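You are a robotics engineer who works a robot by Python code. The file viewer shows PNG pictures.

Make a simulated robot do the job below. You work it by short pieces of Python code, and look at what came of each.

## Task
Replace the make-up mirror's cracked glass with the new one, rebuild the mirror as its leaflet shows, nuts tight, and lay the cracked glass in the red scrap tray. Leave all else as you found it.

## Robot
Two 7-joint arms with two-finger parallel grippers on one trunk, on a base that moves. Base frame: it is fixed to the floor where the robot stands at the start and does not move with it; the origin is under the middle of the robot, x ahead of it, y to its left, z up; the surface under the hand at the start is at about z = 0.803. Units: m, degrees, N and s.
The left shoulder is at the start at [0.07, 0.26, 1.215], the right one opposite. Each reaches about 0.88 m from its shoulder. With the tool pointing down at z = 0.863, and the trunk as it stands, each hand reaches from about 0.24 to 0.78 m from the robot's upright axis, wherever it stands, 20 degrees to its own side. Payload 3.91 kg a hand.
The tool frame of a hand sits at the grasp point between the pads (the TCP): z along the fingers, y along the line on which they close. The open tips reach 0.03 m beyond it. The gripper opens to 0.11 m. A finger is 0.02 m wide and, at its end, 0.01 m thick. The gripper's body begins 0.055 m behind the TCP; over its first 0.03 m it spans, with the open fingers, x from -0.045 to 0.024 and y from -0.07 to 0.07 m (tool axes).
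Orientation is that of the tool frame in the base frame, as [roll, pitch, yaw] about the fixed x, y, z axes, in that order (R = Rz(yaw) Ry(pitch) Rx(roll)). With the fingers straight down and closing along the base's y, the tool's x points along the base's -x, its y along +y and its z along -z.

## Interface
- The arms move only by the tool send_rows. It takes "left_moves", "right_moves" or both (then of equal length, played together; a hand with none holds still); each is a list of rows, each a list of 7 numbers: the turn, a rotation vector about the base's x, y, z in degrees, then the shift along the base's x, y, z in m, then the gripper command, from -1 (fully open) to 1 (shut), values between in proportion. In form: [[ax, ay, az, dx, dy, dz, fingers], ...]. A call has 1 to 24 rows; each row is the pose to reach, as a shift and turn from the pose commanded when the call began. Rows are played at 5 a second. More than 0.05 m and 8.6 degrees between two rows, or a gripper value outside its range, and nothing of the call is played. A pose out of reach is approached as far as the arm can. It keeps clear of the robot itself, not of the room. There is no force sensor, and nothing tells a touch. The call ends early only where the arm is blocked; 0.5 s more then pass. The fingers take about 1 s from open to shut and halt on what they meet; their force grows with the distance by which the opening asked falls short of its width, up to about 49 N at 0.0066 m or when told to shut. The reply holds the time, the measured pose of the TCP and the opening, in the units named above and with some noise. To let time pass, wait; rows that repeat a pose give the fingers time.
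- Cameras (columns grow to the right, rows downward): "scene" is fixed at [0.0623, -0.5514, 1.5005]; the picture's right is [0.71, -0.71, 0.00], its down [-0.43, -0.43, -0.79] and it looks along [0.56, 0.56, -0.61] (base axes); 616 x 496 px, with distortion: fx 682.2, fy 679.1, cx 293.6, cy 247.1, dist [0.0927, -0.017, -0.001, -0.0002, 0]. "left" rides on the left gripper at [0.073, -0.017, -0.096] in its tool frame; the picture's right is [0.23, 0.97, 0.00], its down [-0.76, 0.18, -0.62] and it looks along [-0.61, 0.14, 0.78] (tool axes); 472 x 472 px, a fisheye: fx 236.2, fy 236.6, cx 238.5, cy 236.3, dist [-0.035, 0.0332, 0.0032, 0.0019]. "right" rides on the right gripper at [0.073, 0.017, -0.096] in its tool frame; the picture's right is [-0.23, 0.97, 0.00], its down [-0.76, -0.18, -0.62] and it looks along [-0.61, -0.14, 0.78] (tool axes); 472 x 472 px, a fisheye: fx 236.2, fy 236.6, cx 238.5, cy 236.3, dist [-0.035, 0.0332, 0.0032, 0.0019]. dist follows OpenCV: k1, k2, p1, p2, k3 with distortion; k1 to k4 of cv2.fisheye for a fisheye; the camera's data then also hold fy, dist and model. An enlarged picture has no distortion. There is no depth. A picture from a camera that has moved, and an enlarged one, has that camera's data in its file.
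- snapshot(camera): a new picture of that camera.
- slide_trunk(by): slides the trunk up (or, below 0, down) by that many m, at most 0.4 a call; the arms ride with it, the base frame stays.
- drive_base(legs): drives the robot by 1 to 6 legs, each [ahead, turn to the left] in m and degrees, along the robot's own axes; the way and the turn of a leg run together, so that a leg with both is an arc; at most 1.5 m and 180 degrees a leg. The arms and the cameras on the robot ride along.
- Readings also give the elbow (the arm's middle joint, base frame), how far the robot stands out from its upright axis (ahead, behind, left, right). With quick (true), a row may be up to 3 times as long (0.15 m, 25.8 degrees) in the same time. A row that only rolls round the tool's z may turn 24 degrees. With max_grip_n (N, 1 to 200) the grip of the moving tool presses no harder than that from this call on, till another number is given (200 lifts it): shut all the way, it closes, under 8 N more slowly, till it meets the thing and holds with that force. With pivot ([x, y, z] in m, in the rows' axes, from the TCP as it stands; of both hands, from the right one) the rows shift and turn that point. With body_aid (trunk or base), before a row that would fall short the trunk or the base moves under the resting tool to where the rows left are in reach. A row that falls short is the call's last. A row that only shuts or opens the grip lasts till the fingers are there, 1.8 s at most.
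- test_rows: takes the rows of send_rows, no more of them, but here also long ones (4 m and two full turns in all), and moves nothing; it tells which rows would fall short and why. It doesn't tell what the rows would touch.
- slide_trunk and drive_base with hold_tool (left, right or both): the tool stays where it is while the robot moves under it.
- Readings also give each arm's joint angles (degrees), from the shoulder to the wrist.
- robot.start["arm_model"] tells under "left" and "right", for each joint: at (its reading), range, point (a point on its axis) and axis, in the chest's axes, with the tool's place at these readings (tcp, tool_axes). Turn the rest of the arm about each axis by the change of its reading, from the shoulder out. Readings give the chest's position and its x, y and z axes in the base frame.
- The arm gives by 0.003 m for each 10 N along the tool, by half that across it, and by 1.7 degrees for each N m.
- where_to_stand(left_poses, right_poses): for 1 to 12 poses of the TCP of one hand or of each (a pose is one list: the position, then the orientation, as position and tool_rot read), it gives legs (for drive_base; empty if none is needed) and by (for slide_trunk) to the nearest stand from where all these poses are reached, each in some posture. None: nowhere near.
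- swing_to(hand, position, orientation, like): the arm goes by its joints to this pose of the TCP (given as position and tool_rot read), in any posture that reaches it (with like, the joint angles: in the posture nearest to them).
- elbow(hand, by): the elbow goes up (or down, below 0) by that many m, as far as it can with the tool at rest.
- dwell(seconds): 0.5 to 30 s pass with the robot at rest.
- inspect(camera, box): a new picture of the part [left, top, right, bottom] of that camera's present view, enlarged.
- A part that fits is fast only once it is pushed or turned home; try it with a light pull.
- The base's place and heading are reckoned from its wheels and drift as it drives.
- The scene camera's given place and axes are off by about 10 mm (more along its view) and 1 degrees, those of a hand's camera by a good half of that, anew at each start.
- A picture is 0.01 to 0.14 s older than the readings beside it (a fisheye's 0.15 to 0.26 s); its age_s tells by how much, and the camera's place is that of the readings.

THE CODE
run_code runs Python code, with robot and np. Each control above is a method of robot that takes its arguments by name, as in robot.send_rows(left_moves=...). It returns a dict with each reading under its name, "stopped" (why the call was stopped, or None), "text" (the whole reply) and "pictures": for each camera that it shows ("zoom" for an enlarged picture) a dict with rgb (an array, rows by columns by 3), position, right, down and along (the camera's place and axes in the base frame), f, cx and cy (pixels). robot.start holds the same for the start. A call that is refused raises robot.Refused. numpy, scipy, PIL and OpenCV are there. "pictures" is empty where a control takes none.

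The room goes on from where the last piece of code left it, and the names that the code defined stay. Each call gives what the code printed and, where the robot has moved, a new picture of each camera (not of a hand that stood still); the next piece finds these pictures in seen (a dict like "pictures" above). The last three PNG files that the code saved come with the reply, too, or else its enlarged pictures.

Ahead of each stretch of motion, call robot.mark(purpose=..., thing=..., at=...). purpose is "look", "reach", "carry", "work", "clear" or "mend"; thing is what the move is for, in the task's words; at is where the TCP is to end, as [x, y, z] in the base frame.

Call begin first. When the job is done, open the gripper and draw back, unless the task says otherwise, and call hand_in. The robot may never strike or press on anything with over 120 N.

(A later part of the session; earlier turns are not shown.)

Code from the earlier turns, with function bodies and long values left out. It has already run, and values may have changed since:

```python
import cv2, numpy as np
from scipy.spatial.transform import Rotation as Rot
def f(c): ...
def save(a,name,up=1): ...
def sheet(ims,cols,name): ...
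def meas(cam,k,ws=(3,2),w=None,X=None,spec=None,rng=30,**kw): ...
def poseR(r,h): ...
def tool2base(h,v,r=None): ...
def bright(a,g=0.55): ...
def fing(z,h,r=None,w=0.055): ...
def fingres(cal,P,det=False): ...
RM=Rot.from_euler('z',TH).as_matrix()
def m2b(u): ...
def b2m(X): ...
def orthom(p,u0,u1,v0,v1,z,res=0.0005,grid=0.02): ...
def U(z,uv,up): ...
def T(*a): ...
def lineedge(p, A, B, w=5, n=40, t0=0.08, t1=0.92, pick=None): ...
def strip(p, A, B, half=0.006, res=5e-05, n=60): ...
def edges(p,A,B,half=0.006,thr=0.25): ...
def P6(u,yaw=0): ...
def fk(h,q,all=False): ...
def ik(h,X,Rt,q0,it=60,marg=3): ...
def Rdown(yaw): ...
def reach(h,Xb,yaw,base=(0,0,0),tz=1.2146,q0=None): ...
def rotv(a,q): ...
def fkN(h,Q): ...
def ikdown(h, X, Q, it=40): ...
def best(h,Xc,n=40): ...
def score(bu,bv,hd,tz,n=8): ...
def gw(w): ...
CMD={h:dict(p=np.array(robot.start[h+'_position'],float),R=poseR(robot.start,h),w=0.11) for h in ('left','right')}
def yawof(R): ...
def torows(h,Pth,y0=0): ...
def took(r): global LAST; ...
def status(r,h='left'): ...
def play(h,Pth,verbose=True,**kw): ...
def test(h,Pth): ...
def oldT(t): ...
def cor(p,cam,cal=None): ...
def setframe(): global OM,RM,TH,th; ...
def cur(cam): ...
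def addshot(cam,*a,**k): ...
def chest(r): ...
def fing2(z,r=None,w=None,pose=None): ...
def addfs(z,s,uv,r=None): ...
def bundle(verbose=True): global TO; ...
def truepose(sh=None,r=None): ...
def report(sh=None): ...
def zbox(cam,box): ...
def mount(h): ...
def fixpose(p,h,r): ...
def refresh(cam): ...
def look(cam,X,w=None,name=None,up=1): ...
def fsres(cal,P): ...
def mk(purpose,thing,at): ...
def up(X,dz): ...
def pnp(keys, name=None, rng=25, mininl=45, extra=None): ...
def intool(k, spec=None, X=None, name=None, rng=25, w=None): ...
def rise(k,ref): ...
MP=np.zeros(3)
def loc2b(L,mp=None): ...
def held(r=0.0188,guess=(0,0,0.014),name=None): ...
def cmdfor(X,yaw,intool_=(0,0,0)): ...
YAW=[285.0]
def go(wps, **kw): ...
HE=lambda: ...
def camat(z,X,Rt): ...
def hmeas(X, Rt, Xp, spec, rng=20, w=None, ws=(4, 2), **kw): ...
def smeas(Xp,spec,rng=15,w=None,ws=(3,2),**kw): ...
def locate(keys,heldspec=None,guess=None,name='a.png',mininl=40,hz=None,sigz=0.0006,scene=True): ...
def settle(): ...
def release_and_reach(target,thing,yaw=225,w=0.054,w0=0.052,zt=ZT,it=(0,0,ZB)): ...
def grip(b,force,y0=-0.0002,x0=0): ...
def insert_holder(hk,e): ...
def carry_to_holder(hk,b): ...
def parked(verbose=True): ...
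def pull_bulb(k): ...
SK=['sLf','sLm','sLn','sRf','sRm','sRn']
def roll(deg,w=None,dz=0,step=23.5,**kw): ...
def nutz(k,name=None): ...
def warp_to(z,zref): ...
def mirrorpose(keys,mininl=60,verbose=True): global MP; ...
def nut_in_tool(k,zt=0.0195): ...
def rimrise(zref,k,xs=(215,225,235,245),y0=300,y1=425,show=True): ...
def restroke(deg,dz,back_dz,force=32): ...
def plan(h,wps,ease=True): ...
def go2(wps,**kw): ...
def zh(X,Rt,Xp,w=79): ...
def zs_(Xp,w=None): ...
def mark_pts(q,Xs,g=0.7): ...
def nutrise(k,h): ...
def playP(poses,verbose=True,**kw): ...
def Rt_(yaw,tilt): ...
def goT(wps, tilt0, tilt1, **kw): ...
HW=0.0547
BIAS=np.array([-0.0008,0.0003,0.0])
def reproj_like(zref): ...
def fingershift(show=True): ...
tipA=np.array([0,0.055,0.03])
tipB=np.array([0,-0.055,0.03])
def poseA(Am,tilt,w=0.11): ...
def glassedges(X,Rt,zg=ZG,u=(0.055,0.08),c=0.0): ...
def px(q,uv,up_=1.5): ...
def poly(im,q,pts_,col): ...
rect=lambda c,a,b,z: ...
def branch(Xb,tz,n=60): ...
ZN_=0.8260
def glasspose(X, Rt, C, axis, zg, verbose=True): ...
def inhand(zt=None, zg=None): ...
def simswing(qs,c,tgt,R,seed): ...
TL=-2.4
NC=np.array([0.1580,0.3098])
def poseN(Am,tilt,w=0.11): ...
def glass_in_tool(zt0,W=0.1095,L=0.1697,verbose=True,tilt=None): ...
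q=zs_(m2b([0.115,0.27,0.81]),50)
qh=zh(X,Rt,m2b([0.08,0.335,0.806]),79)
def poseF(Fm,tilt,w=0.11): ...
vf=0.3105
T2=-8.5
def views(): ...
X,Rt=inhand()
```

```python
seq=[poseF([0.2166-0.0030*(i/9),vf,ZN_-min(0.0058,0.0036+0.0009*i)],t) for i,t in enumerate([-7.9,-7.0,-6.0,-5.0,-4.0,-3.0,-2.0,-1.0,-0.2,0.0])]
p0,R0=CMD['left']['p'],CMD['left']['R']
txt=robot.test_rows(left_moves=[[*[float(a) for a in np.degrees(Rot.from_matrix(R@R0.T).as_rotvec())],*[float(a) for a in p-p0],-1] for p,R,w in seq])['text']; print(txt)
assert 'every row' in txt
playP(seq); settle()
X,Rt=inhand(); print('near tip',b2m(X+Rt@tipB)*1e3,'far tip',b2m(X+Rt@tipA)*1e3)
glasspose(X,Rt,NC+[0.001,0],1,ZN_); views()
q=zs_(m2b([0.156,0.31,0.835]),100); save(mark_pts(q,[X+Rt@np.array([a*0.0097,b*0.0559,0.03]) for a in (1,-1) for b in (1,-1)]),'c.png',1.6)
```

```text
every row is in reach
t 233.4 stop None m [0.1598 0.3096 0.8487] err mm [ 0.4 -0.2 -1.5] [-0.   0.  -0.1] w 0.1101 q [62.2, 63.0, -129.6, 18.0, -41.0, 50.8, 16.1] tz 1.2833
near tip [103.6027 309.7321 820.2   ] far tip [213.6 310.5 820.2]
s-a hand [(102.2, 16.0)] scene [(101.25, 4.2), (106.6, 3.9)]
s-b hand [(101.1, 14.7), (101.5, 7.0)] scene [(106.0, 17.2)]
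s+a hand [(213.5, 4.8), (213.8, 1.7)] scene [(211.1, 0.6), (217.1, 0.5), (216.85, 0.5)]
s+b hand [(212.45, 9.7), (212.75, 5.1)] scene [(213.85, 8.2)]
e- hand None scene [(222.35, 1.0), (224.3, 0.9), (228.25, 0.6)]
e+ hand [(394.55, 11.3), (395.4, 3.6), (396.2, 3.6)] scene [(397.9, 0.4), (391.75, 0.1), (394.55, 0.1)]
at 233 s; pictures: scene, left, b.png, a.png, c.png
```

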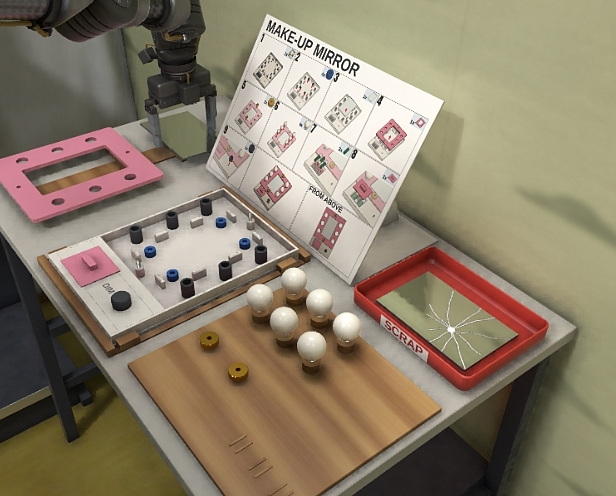

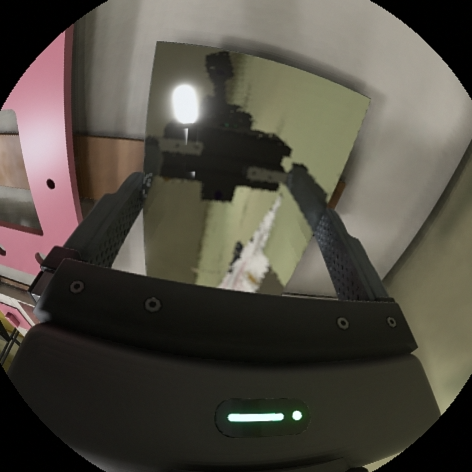

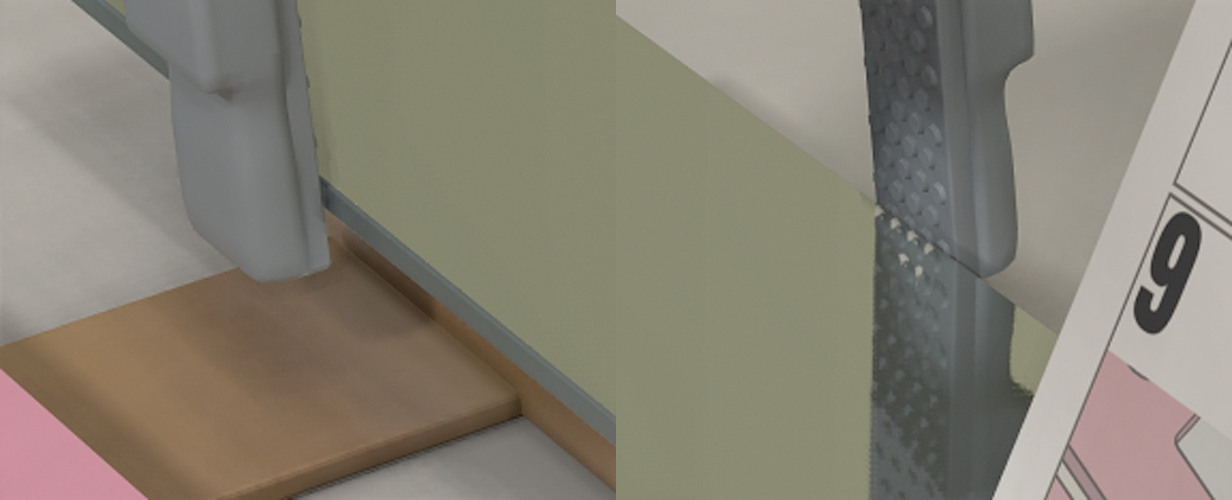

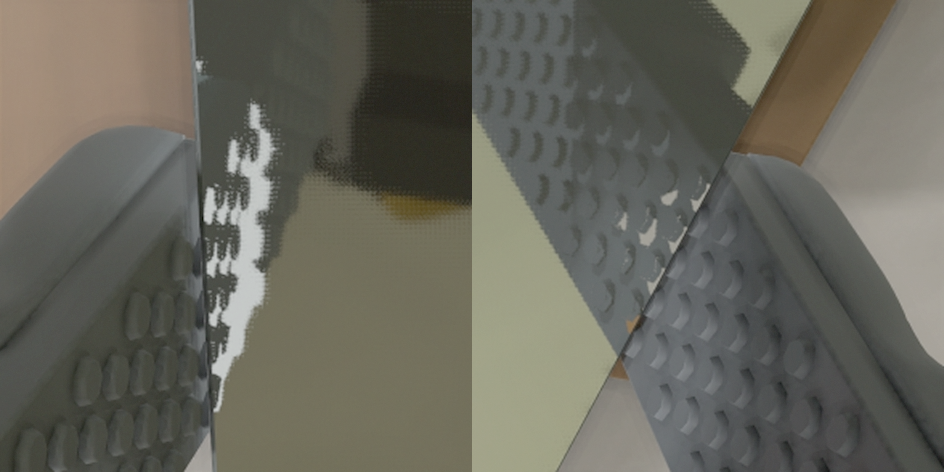

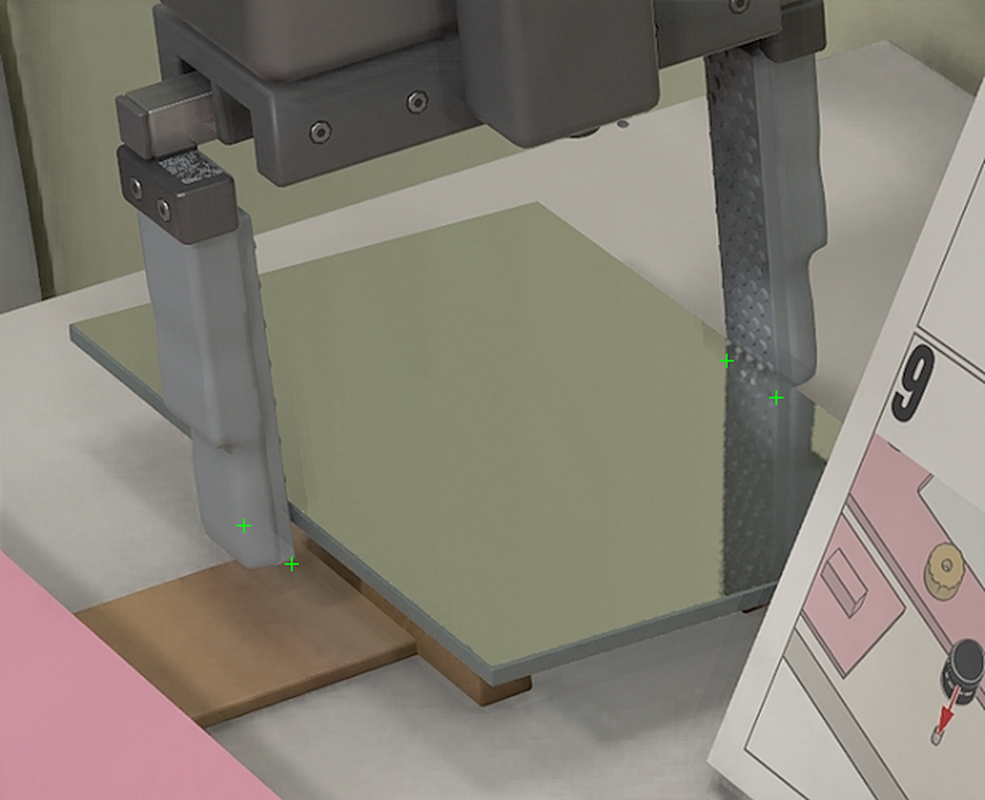

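```python
playP([poseF([0.2130,vf,ZN_-0.0072],0),poseF([0.2124,vf,ZN_-0.0087],0),poseF([0.2119,vf,ZN_-0.0101],0),poseF([0.2117,vf,ZN_-0.0108],0)]); settle()
X,Rt=inhand(); print('near tip',b2m(X+Rt@tipB)*1e3,'far tip',b2m(X+Rt@tipA)*1e3)
glasspose(X,Rt,NC-[0.001,0],1,ZN_)
q=zs_(m2b([0.156,0.31,0.835]),100); save(mark_pts(q,[X+Rt@np.array([a*0.0097,b*0.0559,0.03]) for a in (1,-1) for b in (1,-1)]),'c.png',1.6)
```

```text
t 234.4 stop None m [0.1585 0.3092 0.8469] err mm [ 0.9 -0.7  1.7] [-0.2 -0.6 -0.1] w 0.1101 q [61.8, 63.5, -127.8, 18.9, -41.4, 49.3, 15.4] tz 1.2833
near tip [101.7027 309.7321 815.2   ] far tip [211.7 310.5 815.2]
s-a hand [(102.15, 11.6), (102.45, 6.5)] scene [(101.35, 6.1), (103.0, 4.3), (105.6, 2.1)]
s-b hand [(101.1, 12.4), (101.5, 6.4)] scene [(102.35, 16.9)]
s+a hand [(209.15, 1.4), (209.45, 0.6), (211.6, 0.3)] scene [(211.1, 0.6), (209.85, 0.4), (208.6, 0.4)]
s+b hand [(208.4, 6.5)] scene [(212.45, 8.2)]
e- hand None scene [(226.0, 1.9), (227.5, 1.4), (226.75, 0.8)]
e+ hand [(394.05, 9.7), (394.9, 3.5), (395.6, 3.2)] scene [(395.75, 2.7)]
at 234 s; pictures: scene, c.png
```

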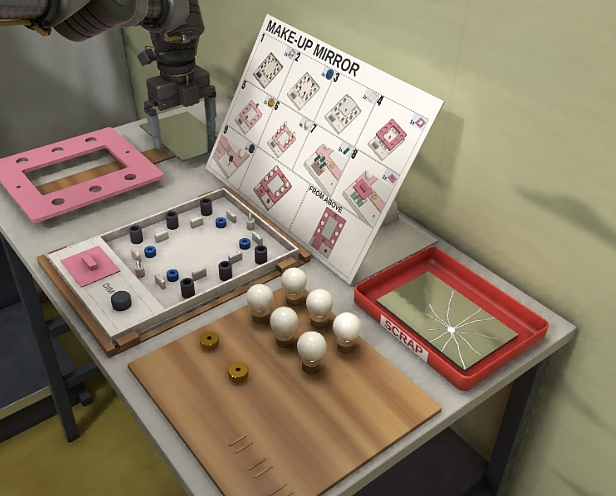

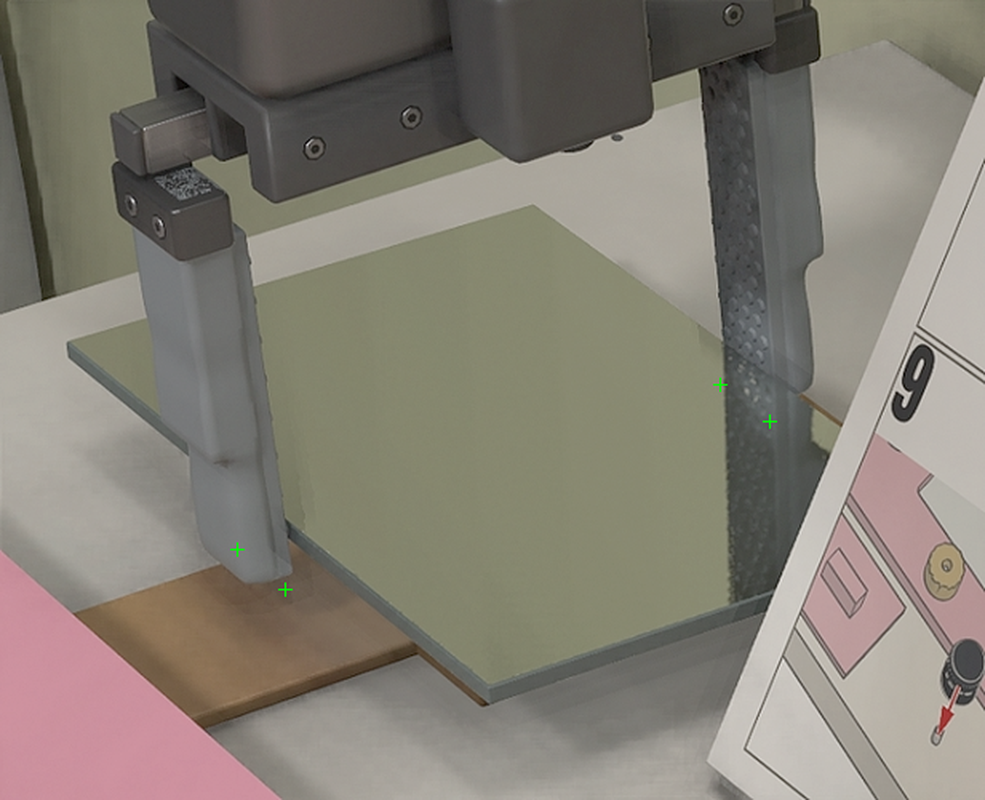

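```python
playP([poseF([0.2117,vf,ZN_-0.0120],0),poseF([0.2117,vf,ZN_-0.0130],0),poseF([0.2117,vf,ZN_-0.0138],0)]); settle()
X,Rt=inhand(); print('near tip',b2m(X+Rt@tipB)*1e3,'far tip',b2m(X+Rt@tipA)*1e3)
glasspose(X,Rt,NC-[0.001,0],1,ZN_); fingershift(False)
q=zs_(m2b([0.156,0.31,0.835]),100); save(mark_pts(q,[X+Rt@np.array([a*0.0097,b*0.0559,0.03]) for a in (1,-1) for b in (1,-1)]),'c.png',1.6)
```

```text
t 235.3 stop None m [0.1578 0.3097 0.8446] err mm [ 0.2 -0.1  2.4] [-0.  -0.3 -0.1] w 0.1101 q [60.8, 63.1, -128.2, 18.3, -40.1, 50.0, 16.5] tz 1.2832
near tip [101.7027 309.7321 812.2   ] far tip [211.7 310.5 812.2]
s-a hand [(102.75, 7.0), (103.05, 6.8)] scene [(103.65, 5.2), (100.45, 4.3), (102.75, 2.3)]
s-b hand [(101.8, 13.7), (102.2, 6.9)] scene [(99.7, 16.4)]
s+a hand None scene [(211.05, 0.6), (209.15, 0.4), (208.55, 0.4)]
s+b hand [(208.95, 10.5), (209.25, 6.4)] scene [(211.8, 8.9)]
e- hand None scene [(224.6, 2.3), (225.9, 1.6)]
e+ hand [(394.05, 8.4), (394.85, 3.5), (395.55, 3.0)] scene [(394.5, 4.2)]
finger shifts mm [(-0.00862338838441496, array([-0.2,  0.6]), 0.43), (0.008065715963466101, array([0. , 0.4]), 0.54)] opening 110.21668910434789
at 235 s; pictures: scene, left, c.png
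```

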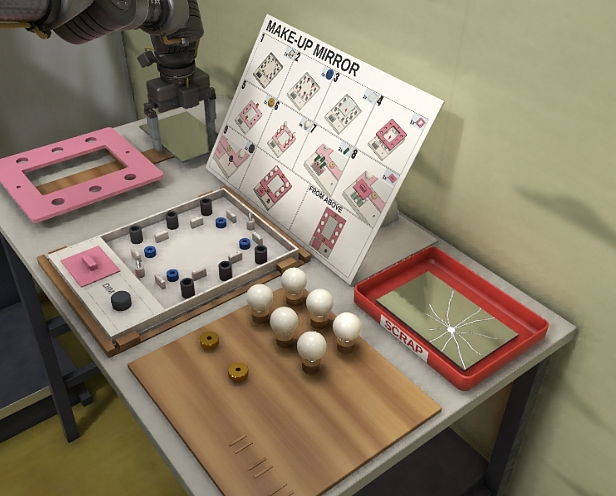

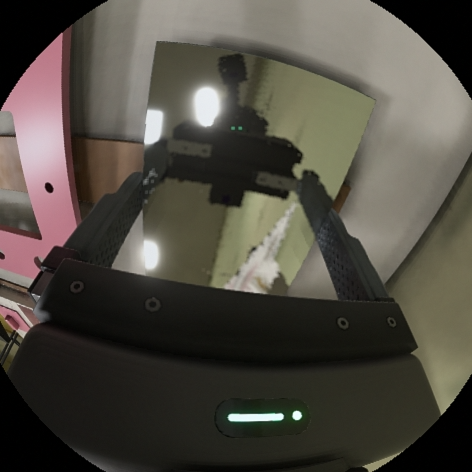

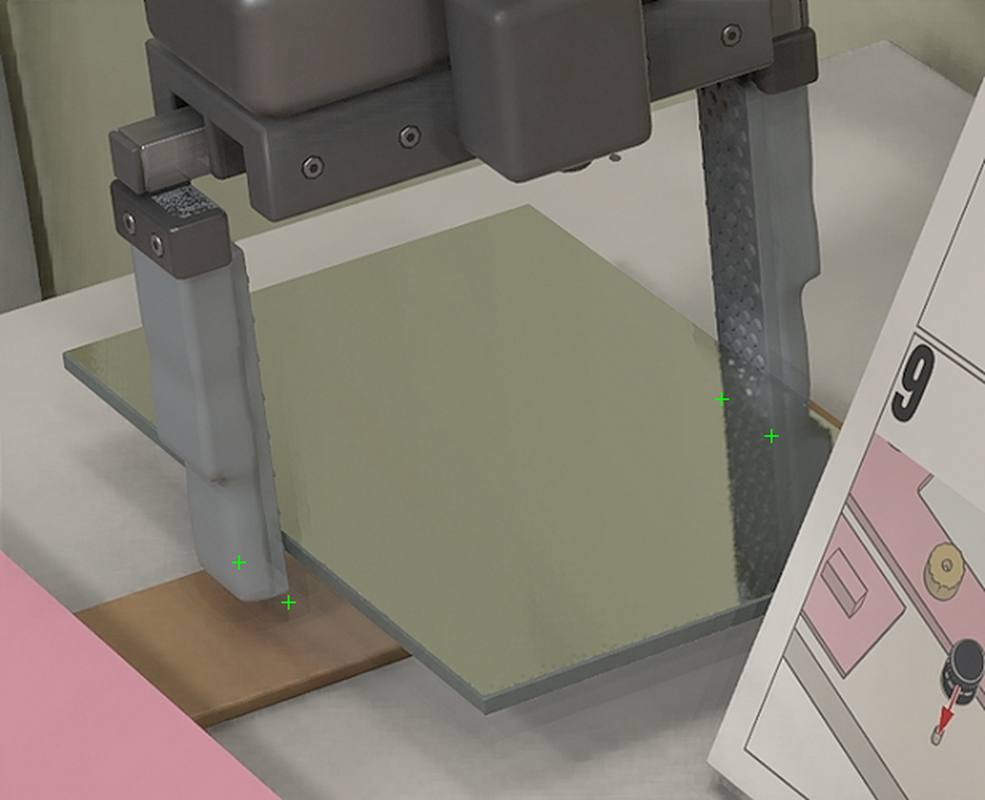

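```python
p,R,_=poseF([0.2117,vf,ZN_-0.0118],0)
playP([(p,R,0.11),(p,R,0.0)],max_grip_n=30); settle(); fingershift(False)
playP([(p,R,0.11)]); settle(); fingershift(False)
playP([poseF([0.2117,vf,ZN_-d],0) for d in (0.0103,0.0085,0.0067,0.0052,0.0047)]); settle()
X,Rt=inhand(); print('near tip',b2m(X+Rt@tipB)*1e3,'far tip',b2m(X+Rt@tipA)*1e3)
glasspose(X,Rt,NC-[0.001,0],1,ZN_)
q=zs_(m2b([0.156,0.31,0.835]),100); save(mark_pts(q,[X+Rt@np.array([a*0.0097,b*0.0559,0.03]) for a in (1,-1) for b in (1,-1)]),'c.png',1.6)
```

```text
t 236.1 stop None m [0.1568 0.3114 0.8437] err mm [-0.5  1.7 -0.5] [-0.1 -0.2 -0.1] w 0.1095 q [61.0, 63.3, -127.8, 18.7, -40.8, 49.5, 15.9] tz 1.2832
finger shifts mm [(0.26692470991346884, array([2.6, 1.2]), 0.45), (-0.24830753662215216, array([-2.2, -0.2]), 0.51)] opening 109.68476775346439
t 236.6 stop None m [0.157  0.3115 0.8441] err mm [-0.3  1.8 -0.1] [-0.1 -0.2 -0.1] w 0.1098 q [61.0, 63.2, -128.1, 18.5, -40.6, 49.8, 16.2] tz 1.2833
finger shifts mm [(0.010321377394404896, array([0. , 0.6]), 0.39), (-0.014141073003844661, array([-0.2,  0.4]), 0.53)] opening 110.17553754960176
t 237.8 stop None m [0.1565 0.3098 0.851 ] err mm [-1.   0.2 -0.3] [ 0.1 -0.1 -0.2] w 0.1098 q [62.9, 64.0, -127.5, 19.7, -43.3, 48.3, 13.8] tz 1.2832
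near tip [101.7027 309.7321 821.3   ] far tip [211.7 310.5 821.3]
s-a hand [(102.15, 10.9), (101.8, 7.9)] scene [(103.15, 5.2), (99.95, 4.5), (102.3, 2.4)]
s-b hand [(100.8, 11.8), (101.15, 5.9)] scene [(99.25, 16.5)]
s+a hand [(212.25, 2.9), (211.95, 1.8)] scene [(210.85, 0.7), (208.6, 0.5), (214.75, 0.2)]
s+b hand [(210.9, 11.9), (211.2, 6.7)] scene [(211.35, 8.9)]
e- hand None scene [(224.45, 2.3), (225.7, 1.3)]
e+ hand [(394.35, 8.3), (395.15, 3.5), (395.95, 3.1)] scene [(394.35, 4.2)]
at 238 s; pictures: scene, left, c.png
```

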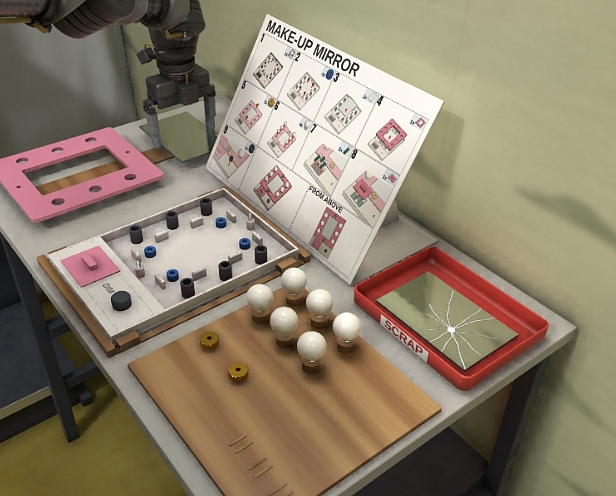

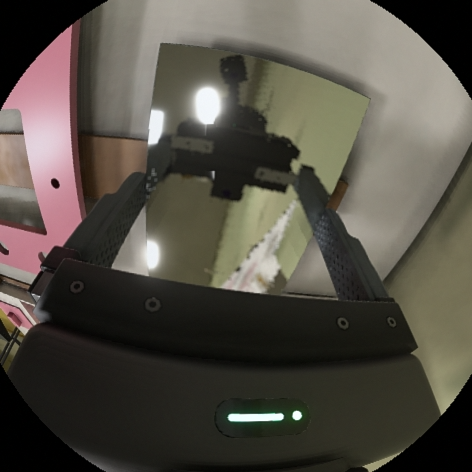

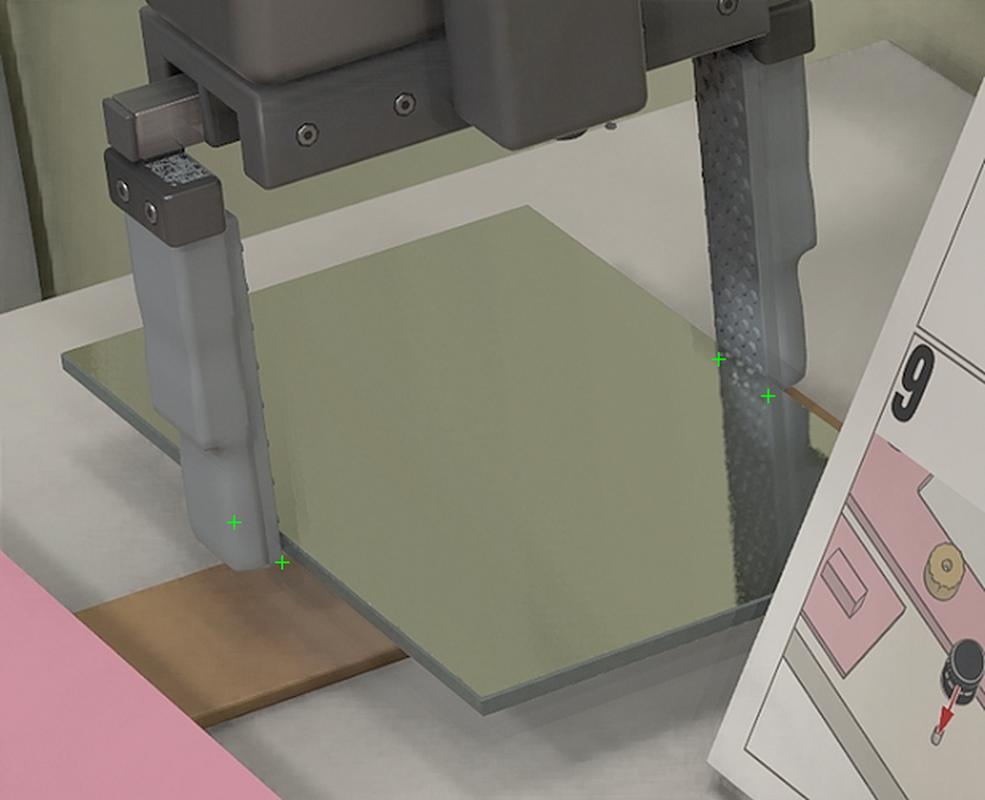

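```python
p,R=CMD['left']['p'].copy(),CMD['left']['R'].copy()
mirrorpose(SK)
hov=cmdfor(loc2b([0,0,0.8285+0.0250]),180.0)
mk('carry','new glass',up(hov,-0.0083))
playP([(p,R,0.0)],max_grip_n=30)
wps=[dict(p=up(p,0.008),v=0.005),dict(p=m2b([0.15,0.314,0.885]),v=0.015,b=0.012),dict(p=m2b([0.045,0.305,0.892]),yaw=262,v=0.03,b=0.04),dict(p=m2b([0.01,0.15,0.89]),yaw=218,v=0.03,b=0.05),dict(p=[hov[0],hov[1],0.888],yaw=180,v=0.03,b=0.012),dict(p=hov,v=0.011)]
go(wps,dry=True)
go(wps); settle()
X,Rt,_=locate(SK)
save(bright(zs_(m2b([0,0,0.825]),170)['rgb'],.8),'c.png',1.6)
```

```text
mirror shift mm [0.58 0.22] deg -0.019 res 0.13 ['sLf', 'sLm', 'sLn', 'sRf', 'sRm', 'sRn']
t 238.4 stop None m [0.1576 0.3093 0.8512] err mm [ 0.  -0.5 -0.1] [ 0.1 -0.2 -0.1] w 0.1096 q [63.0, 63.9, -127.7, 19.6, -43.3, 48.5, 13.9] tz 1.2832
22 rows
every row is in reach
t 243.2 stop None m [ 0.0014 -0.0001  0.8538] err mm [0.  0.  0.3] [-0.3 -0.1  0.1] w 0.1095 q [72.3, 74.8, -106.1, 111.3, -59.8, -15.8, -25.7] tz 1.2858
loc ['sLf', 'sLm', 'sRf', 'sRm', 'sRn']   res 0.4 true-cmd [-0.8 -0.1  0.6] rot [-0.19  0.02 -0.06] held None
at 243 s; pictures: scene, left, a.png, c.png
```

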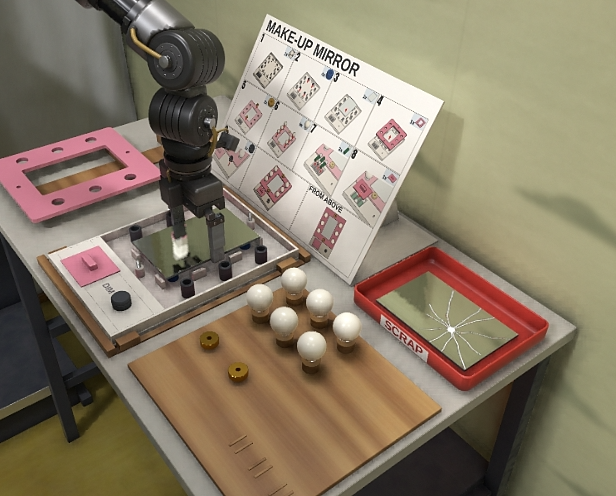

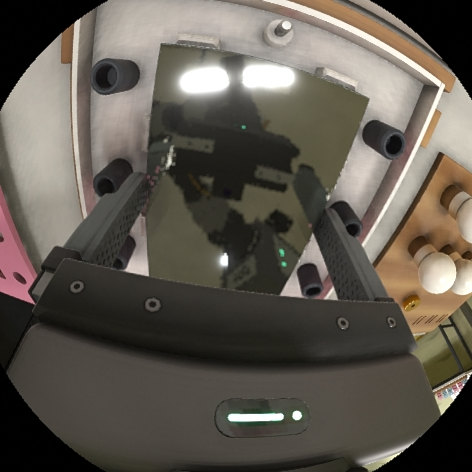

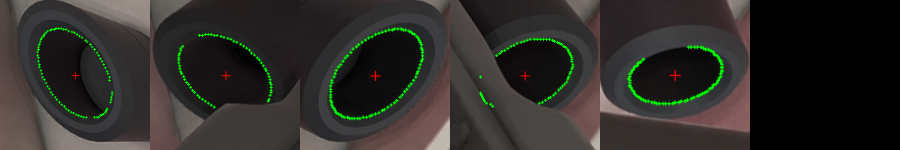

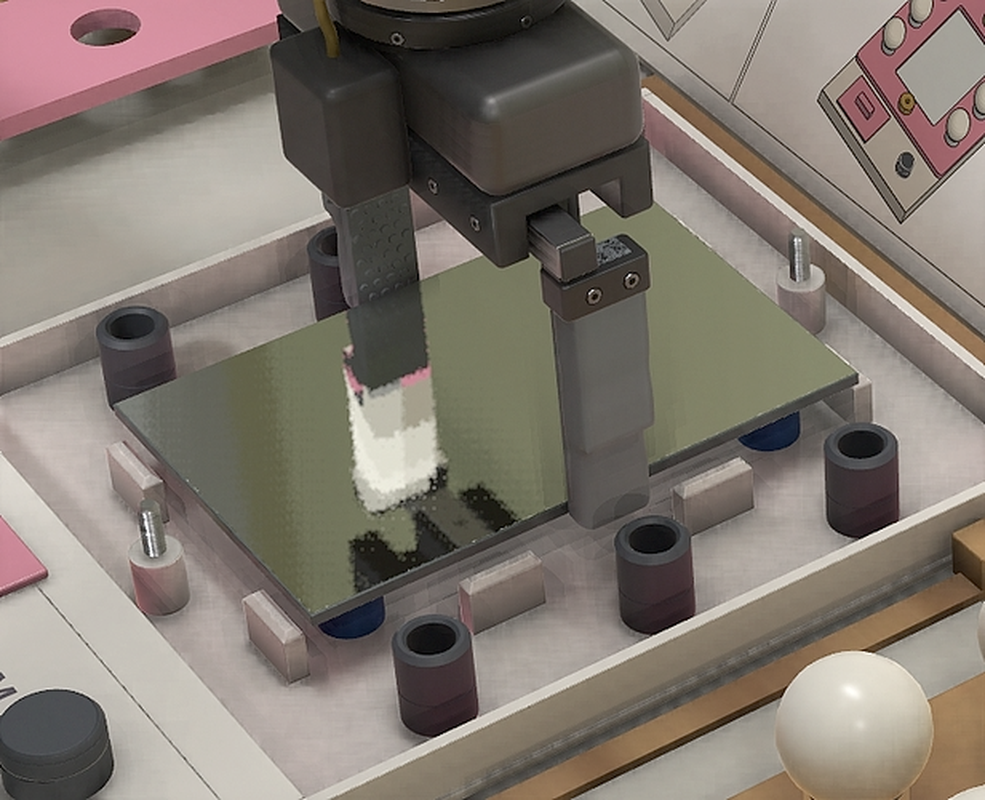

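```python
print(CMD['left'], YAW, BIAS, MP)
a=robot.snapshot(camera='left'); b_=robot.snapshot(camera='scene')
from PIL import Image
Image.fromarray(a['pictures']['left']['rgb']).resize((944,944)).save('l.png')
Image.fromarray(b_['pictures']['scene']['rgb']).resize((1232,992)).save('s.png')
print(a['text'])
```

```text
{'p': array([0.5787, 0.1536, 0.8535]), 'R': array([[ 0.9892, -0.1463, -0.    ],
       [-0.1463, -0.9892, -0.    ],
       [ 0.    ,  0.    , -1.    ]]), 'w': np.float64(0.0)} [np.float64(180.0)] [-0.0008  0.0003  0.    ] [ 0.0006  0.0002 -0.0003]
taken
at 243 s; pictures: l.png, s.png
```

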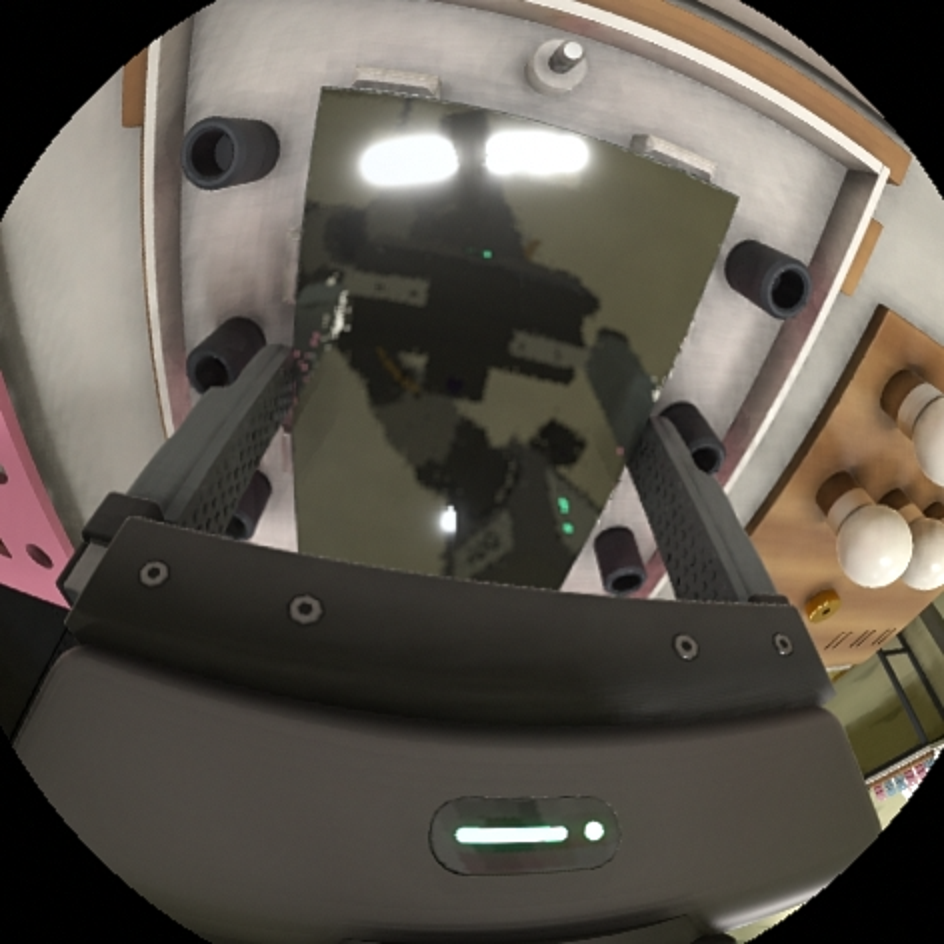

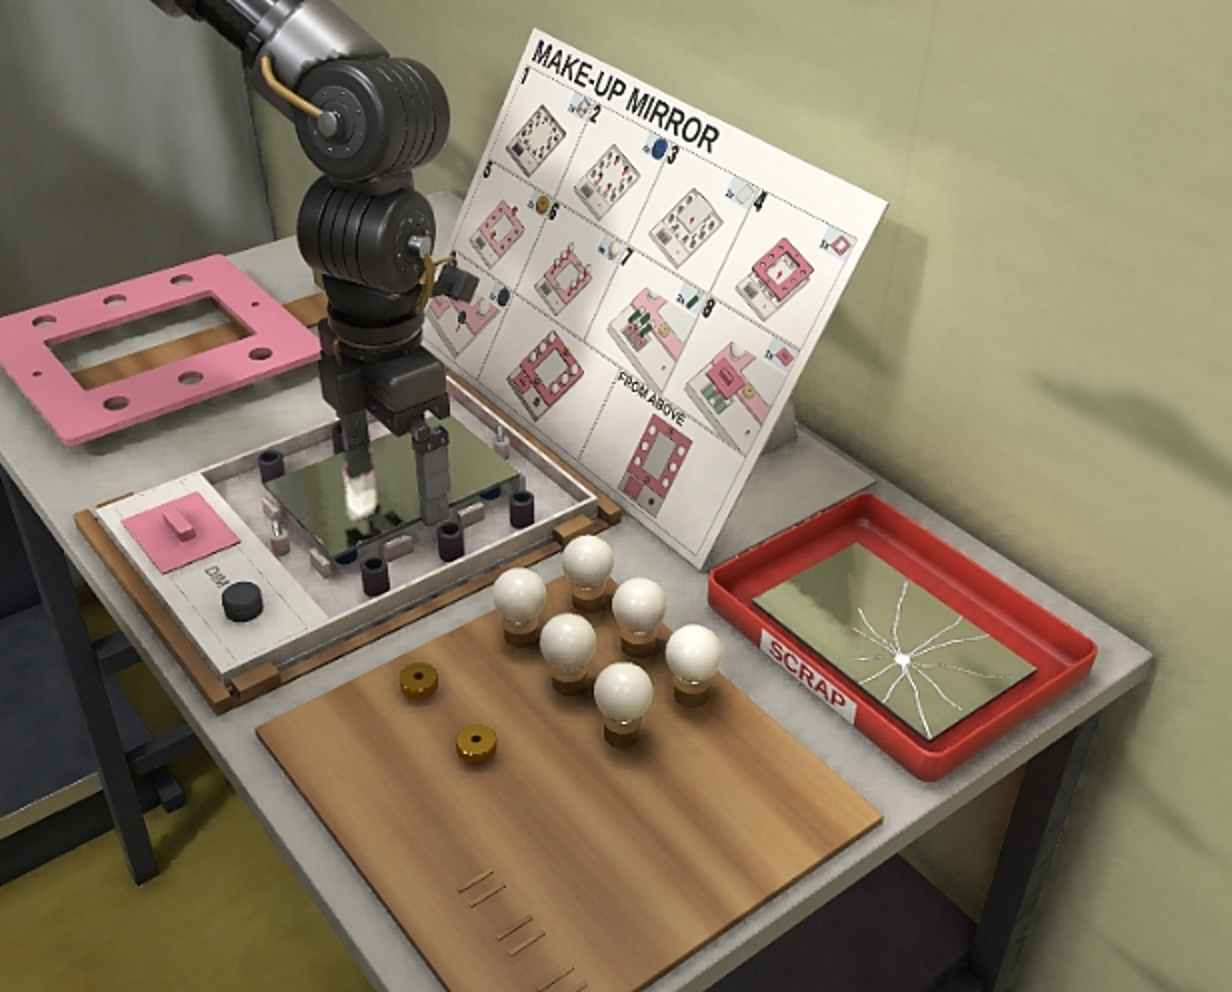

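```python
X,Rt,_=locate(SK)
print(b2m(X), HW)
for zg in (0.8290,):
    o=glasspose(X,Rt,[0.0006,0.0002],0,zg)
ims=[]
for P in ([-0.085,-0.055,0.826],[0.085,-0.055,0.826],[-0.085,0.055,0.826],[0.085,0.055,0.826],[0,-0.055,0.826]):
    ims.append(bright(zs_(m2b(P),70)['rgb']))
sheet(ims,3,'b.png')
```

```text
loc ['sLf', 'sLm', 'sRf', 'sRm', 'sRn']   res 0.4 true-cmd [-0.8 -0.1  0.5] rot [-0.19  0.01 -0.06] held None
[ 0.0006 -0.0002  0.854 ] 0.0547
s-a hand [(-54.7, 27.9)] scene [(-54.85, 8.5), (-53.9, 6.1)]
s-b hand [(-54.7, 20.1)] scene [(-53.9, 8.3), (-54.75, 3.6)]
s+a hand [(54.65, 27.7)] scene [(54.75, 5.7)]
s+b hand [(54.65, 23.3)] scene [(54.85, 4.6)]
e- hand None scene [(-86.55, 7.4), (-84.85, 6.5), (-85.2, 3.4)]
e+ hand [(84.9, 14.7), (84.6, 6.4)] scene [(84.6, 10.2), (84.2, 3.9)]
at 243 s; pictures: a.png, b.png
```

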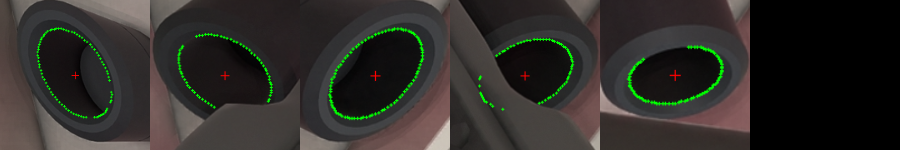

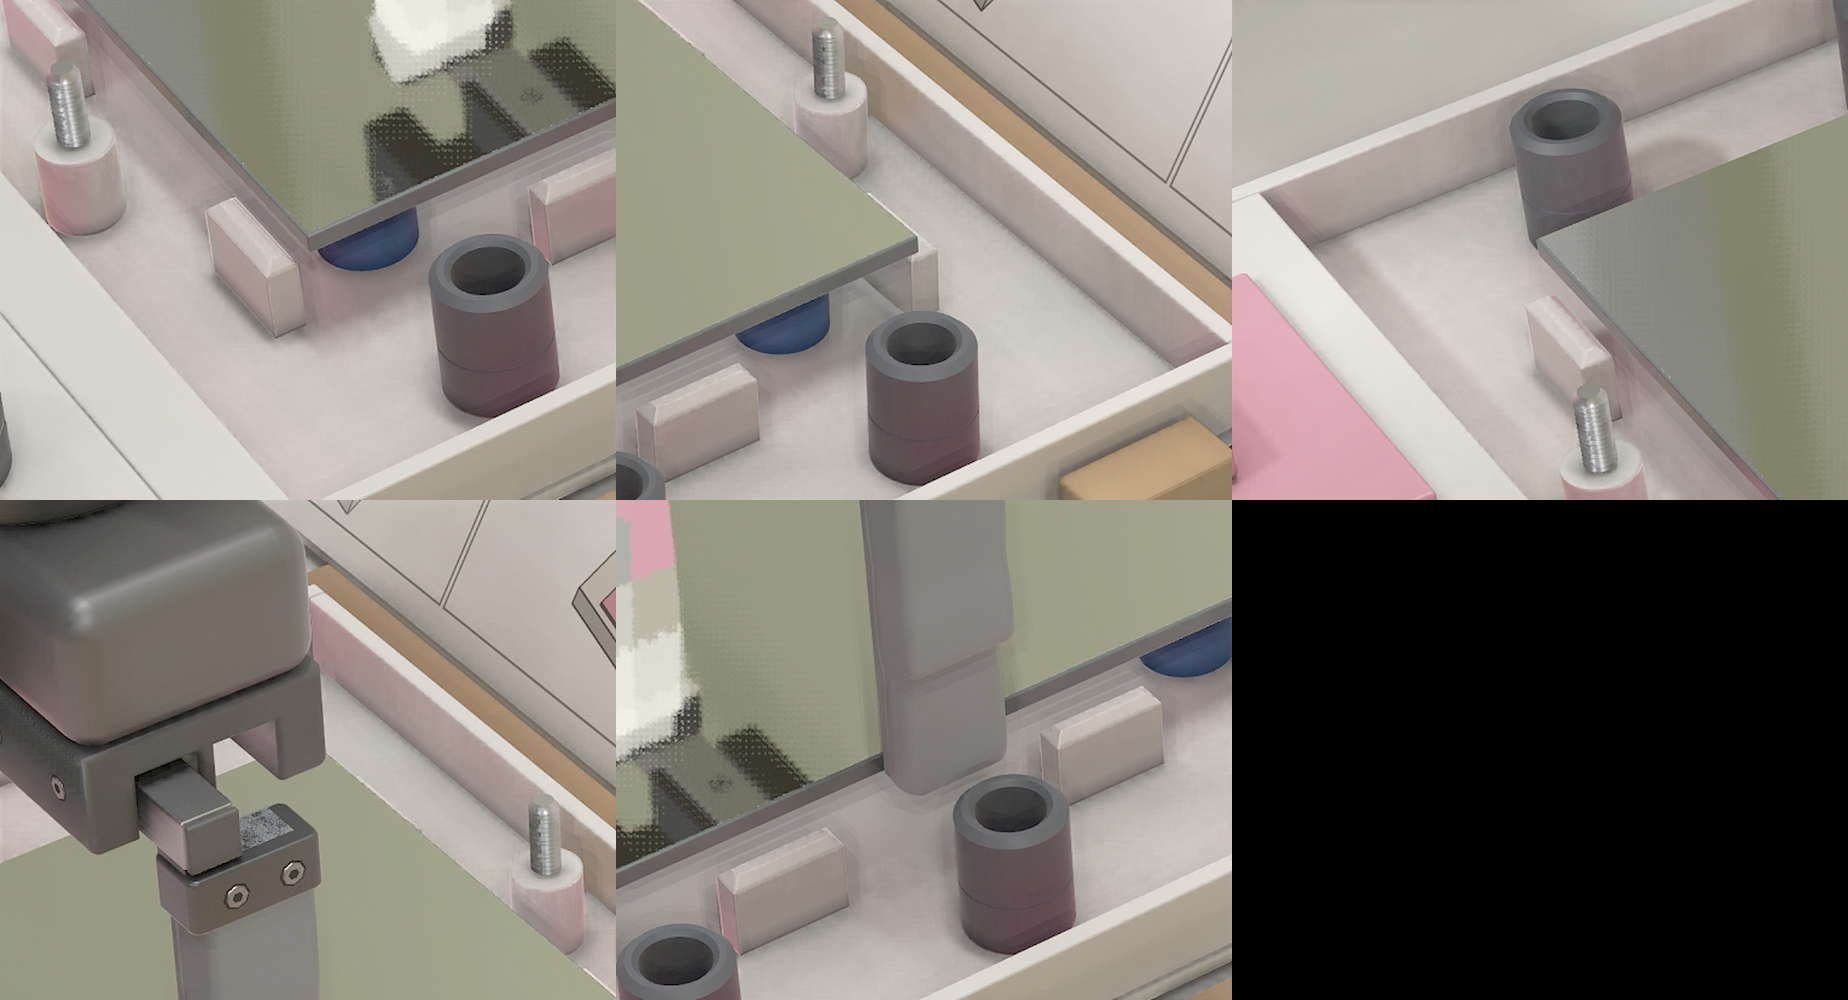

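```python
p=CMD['left']['p'].copy()
tgt=p+RM@np.array([0.0005,0.00015,-0.0089])
mk('carry','new glass',tgt)
R=CMD['left']['R']
ps=[(p+RM@np.array([0.0005*min(1,i/2),0.00015*min(1,i/2),-0.0089*f]),R,0.0) for i,f in zip((1,2,3,4),(0.3,0.6,0.85,1.0))]
playP(ps)
X,Rt,_=locate(SK)
print(b2m(X))
o=glasspose(X,Rt,[0.0006,0.0002],0,0.8202)
ims=[]
for P in ([-0.085,-0.055,0.82],[0.085,-0.055,0.82],[-0.085,0.055,0.82],[0.085,0.055,0.82],[0,-0.055,0.82]):
    ims.append(bright(zs_(m2b(P),70)['rgb']))
sheet(ims,3,'b.png')
```

```text
t 244.3 stop None m [ 0.0022 -0.0002  0.8456] err mm [ 0.3 -0.3  1. ] [-0.2  0.   0.1] w 0.1095 q [71.1, 74.1, -106.4, 110.1, -58.4, -16.0, -26.5] tz 1.2858
loc ['sLf', 'sLm', 'sRf', 'sRm']   res 0.5 true-cmd [-0.7  0.6  0.9] rot [-0.13 -0.01  0.  ] held None
[0.0012 0.0007 0.8455]
s-a hand [(-53.95, 23.8)] scene [(-54.1, 8.9), (-53.2, 5.4), (-57.85, 4.7)]
s-b hand [(-53.8, 18.8)] scene [(-53.1, 8.1), (-57.7, 6.1), (-53.9, 3.6)]
s+a hand [(55.55, 24.1)] scene [(55.65, 2.0), (56.7, 1.0), (58.0, 0.7)]
s+b hand [(55.75, 22.0)] scene [(55.85, 3.8), (56.5, 1.0)]
e- hand None scene [(-84.1, 6.9), (-85.8, 5.0), (-84.45, 3.4)]
e+ hand [(85.55, 13.9), (85.25, 7.0), (86.8, 4.3)] scene [(85.55, 5.9), (85.15, 5.2), (84.8, 1.7)]
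at 244 s; pictures: scene, left, a.png, b.png
```

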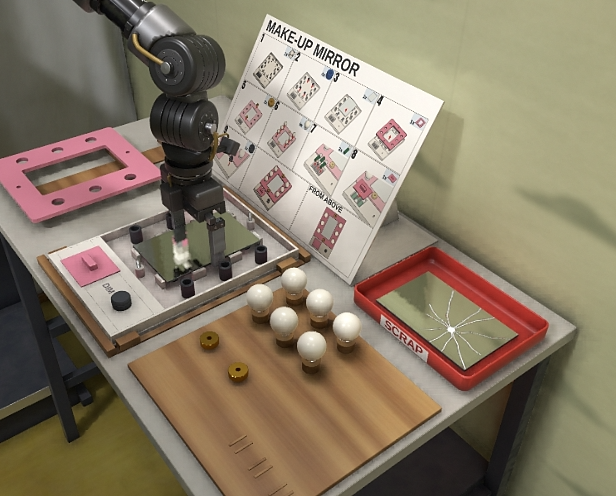

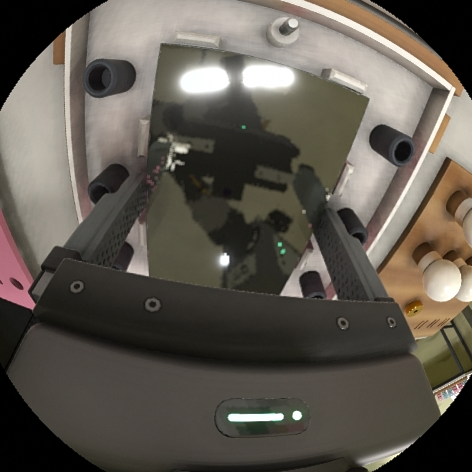

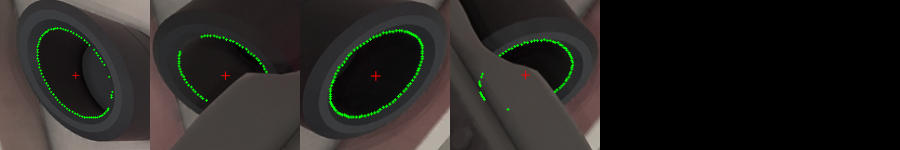

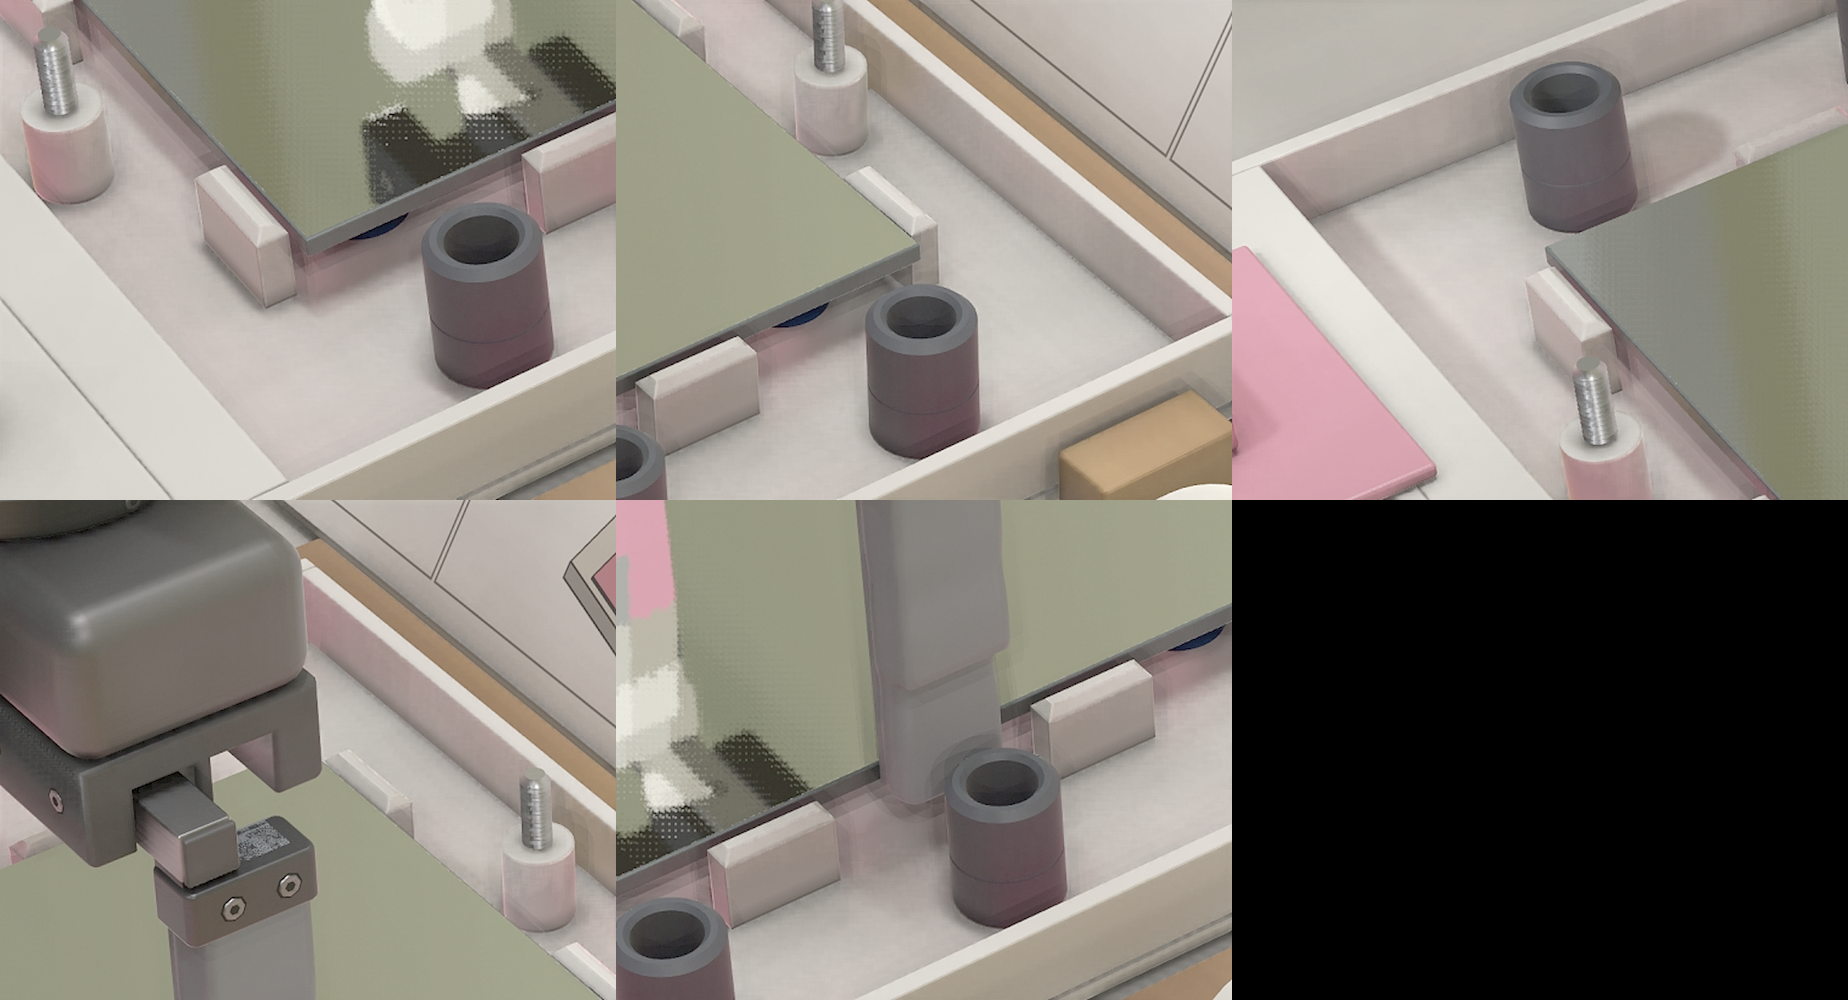

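```python
p=CMD['left']['p'].copy(); R=CMD['left']['R']
tgt=p+RM@np.array([-0.0001,-0.0005,-0.0005])
mk('carry','new glass',tgt)
playP([(tgt,R,0.0)],verbose=False)
mk('clear','new glass',tgt)
playP([(tgt,R,0.11)])
X,Rt,_=locate(SK)
print(b2m(X))
fingershift(False)
o=glasspose(X,Rt,[0.0006,0.0002],0,0.8202)
ims=[]
for P in ([-0.085,-0.055,0.82],[0.085,-0.055,0.82],[-0.085,0.055,0.82],[0.085,0.055,0.82],[0,-0.055,0.82]):
    ims.append(bright(zs_(m2b(P),70)['rgb']))
sheet(ims,3,'b.png')
```

```text
t 245.5 stop None m [ 0.0025 -0.0004  0.8453] err mm [ 0.7 -0.1  1.2] [0.  0.1 0.1] w 0.1099 q [71.0, 73.9, -106.4, 110.1, -58.5, -16.2, -26.3] tz 1.2858
loc ['sLf', 'sLm', 'sRf', 'sRm']   res 0.3 true-cmd [-1.3  0.6  0.7] rot [-0.03 -0.01  0.01] held None
[0.0005 0.0001 0.8448]
finger shifts mm [(-0.00862338838441496, array([-0.2,  0.6]), 0.59), (0.052479293898087614, array([0.4, 0.4]), 0.7)] opening 110.26110268228251
s-a hand [(-54.5, 23.1)] scene [(-54.7, 8.8), (-53.7, 5.6)]
s-b hand [(-54.3, 19.1)] scene [(-53.65, 7.4), (-54.45, 3.5), (-57.85, 3.2)]
s+a hand [(55.0, 21.1)] scene [(55.5, 1.2), (56.8, 1.2), (54.85, 0.8)]
s+b hand [(55.25, 22.0)] scene [(55.3, 3.2), (55.95, 1.0), (54.7, 0.9)]
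e- hand None scene [(-84.4, 7.0), (-86.05, 4.9), (-84.75, 3.6)]
e+ hand [(85.2, 13.2), (84.9, 6.3), (86.45, 4.2)] scene [(85.2, 6.5), (84.85, 5.0)]
at 246 s; pictures: scene, a.png, b.png
```

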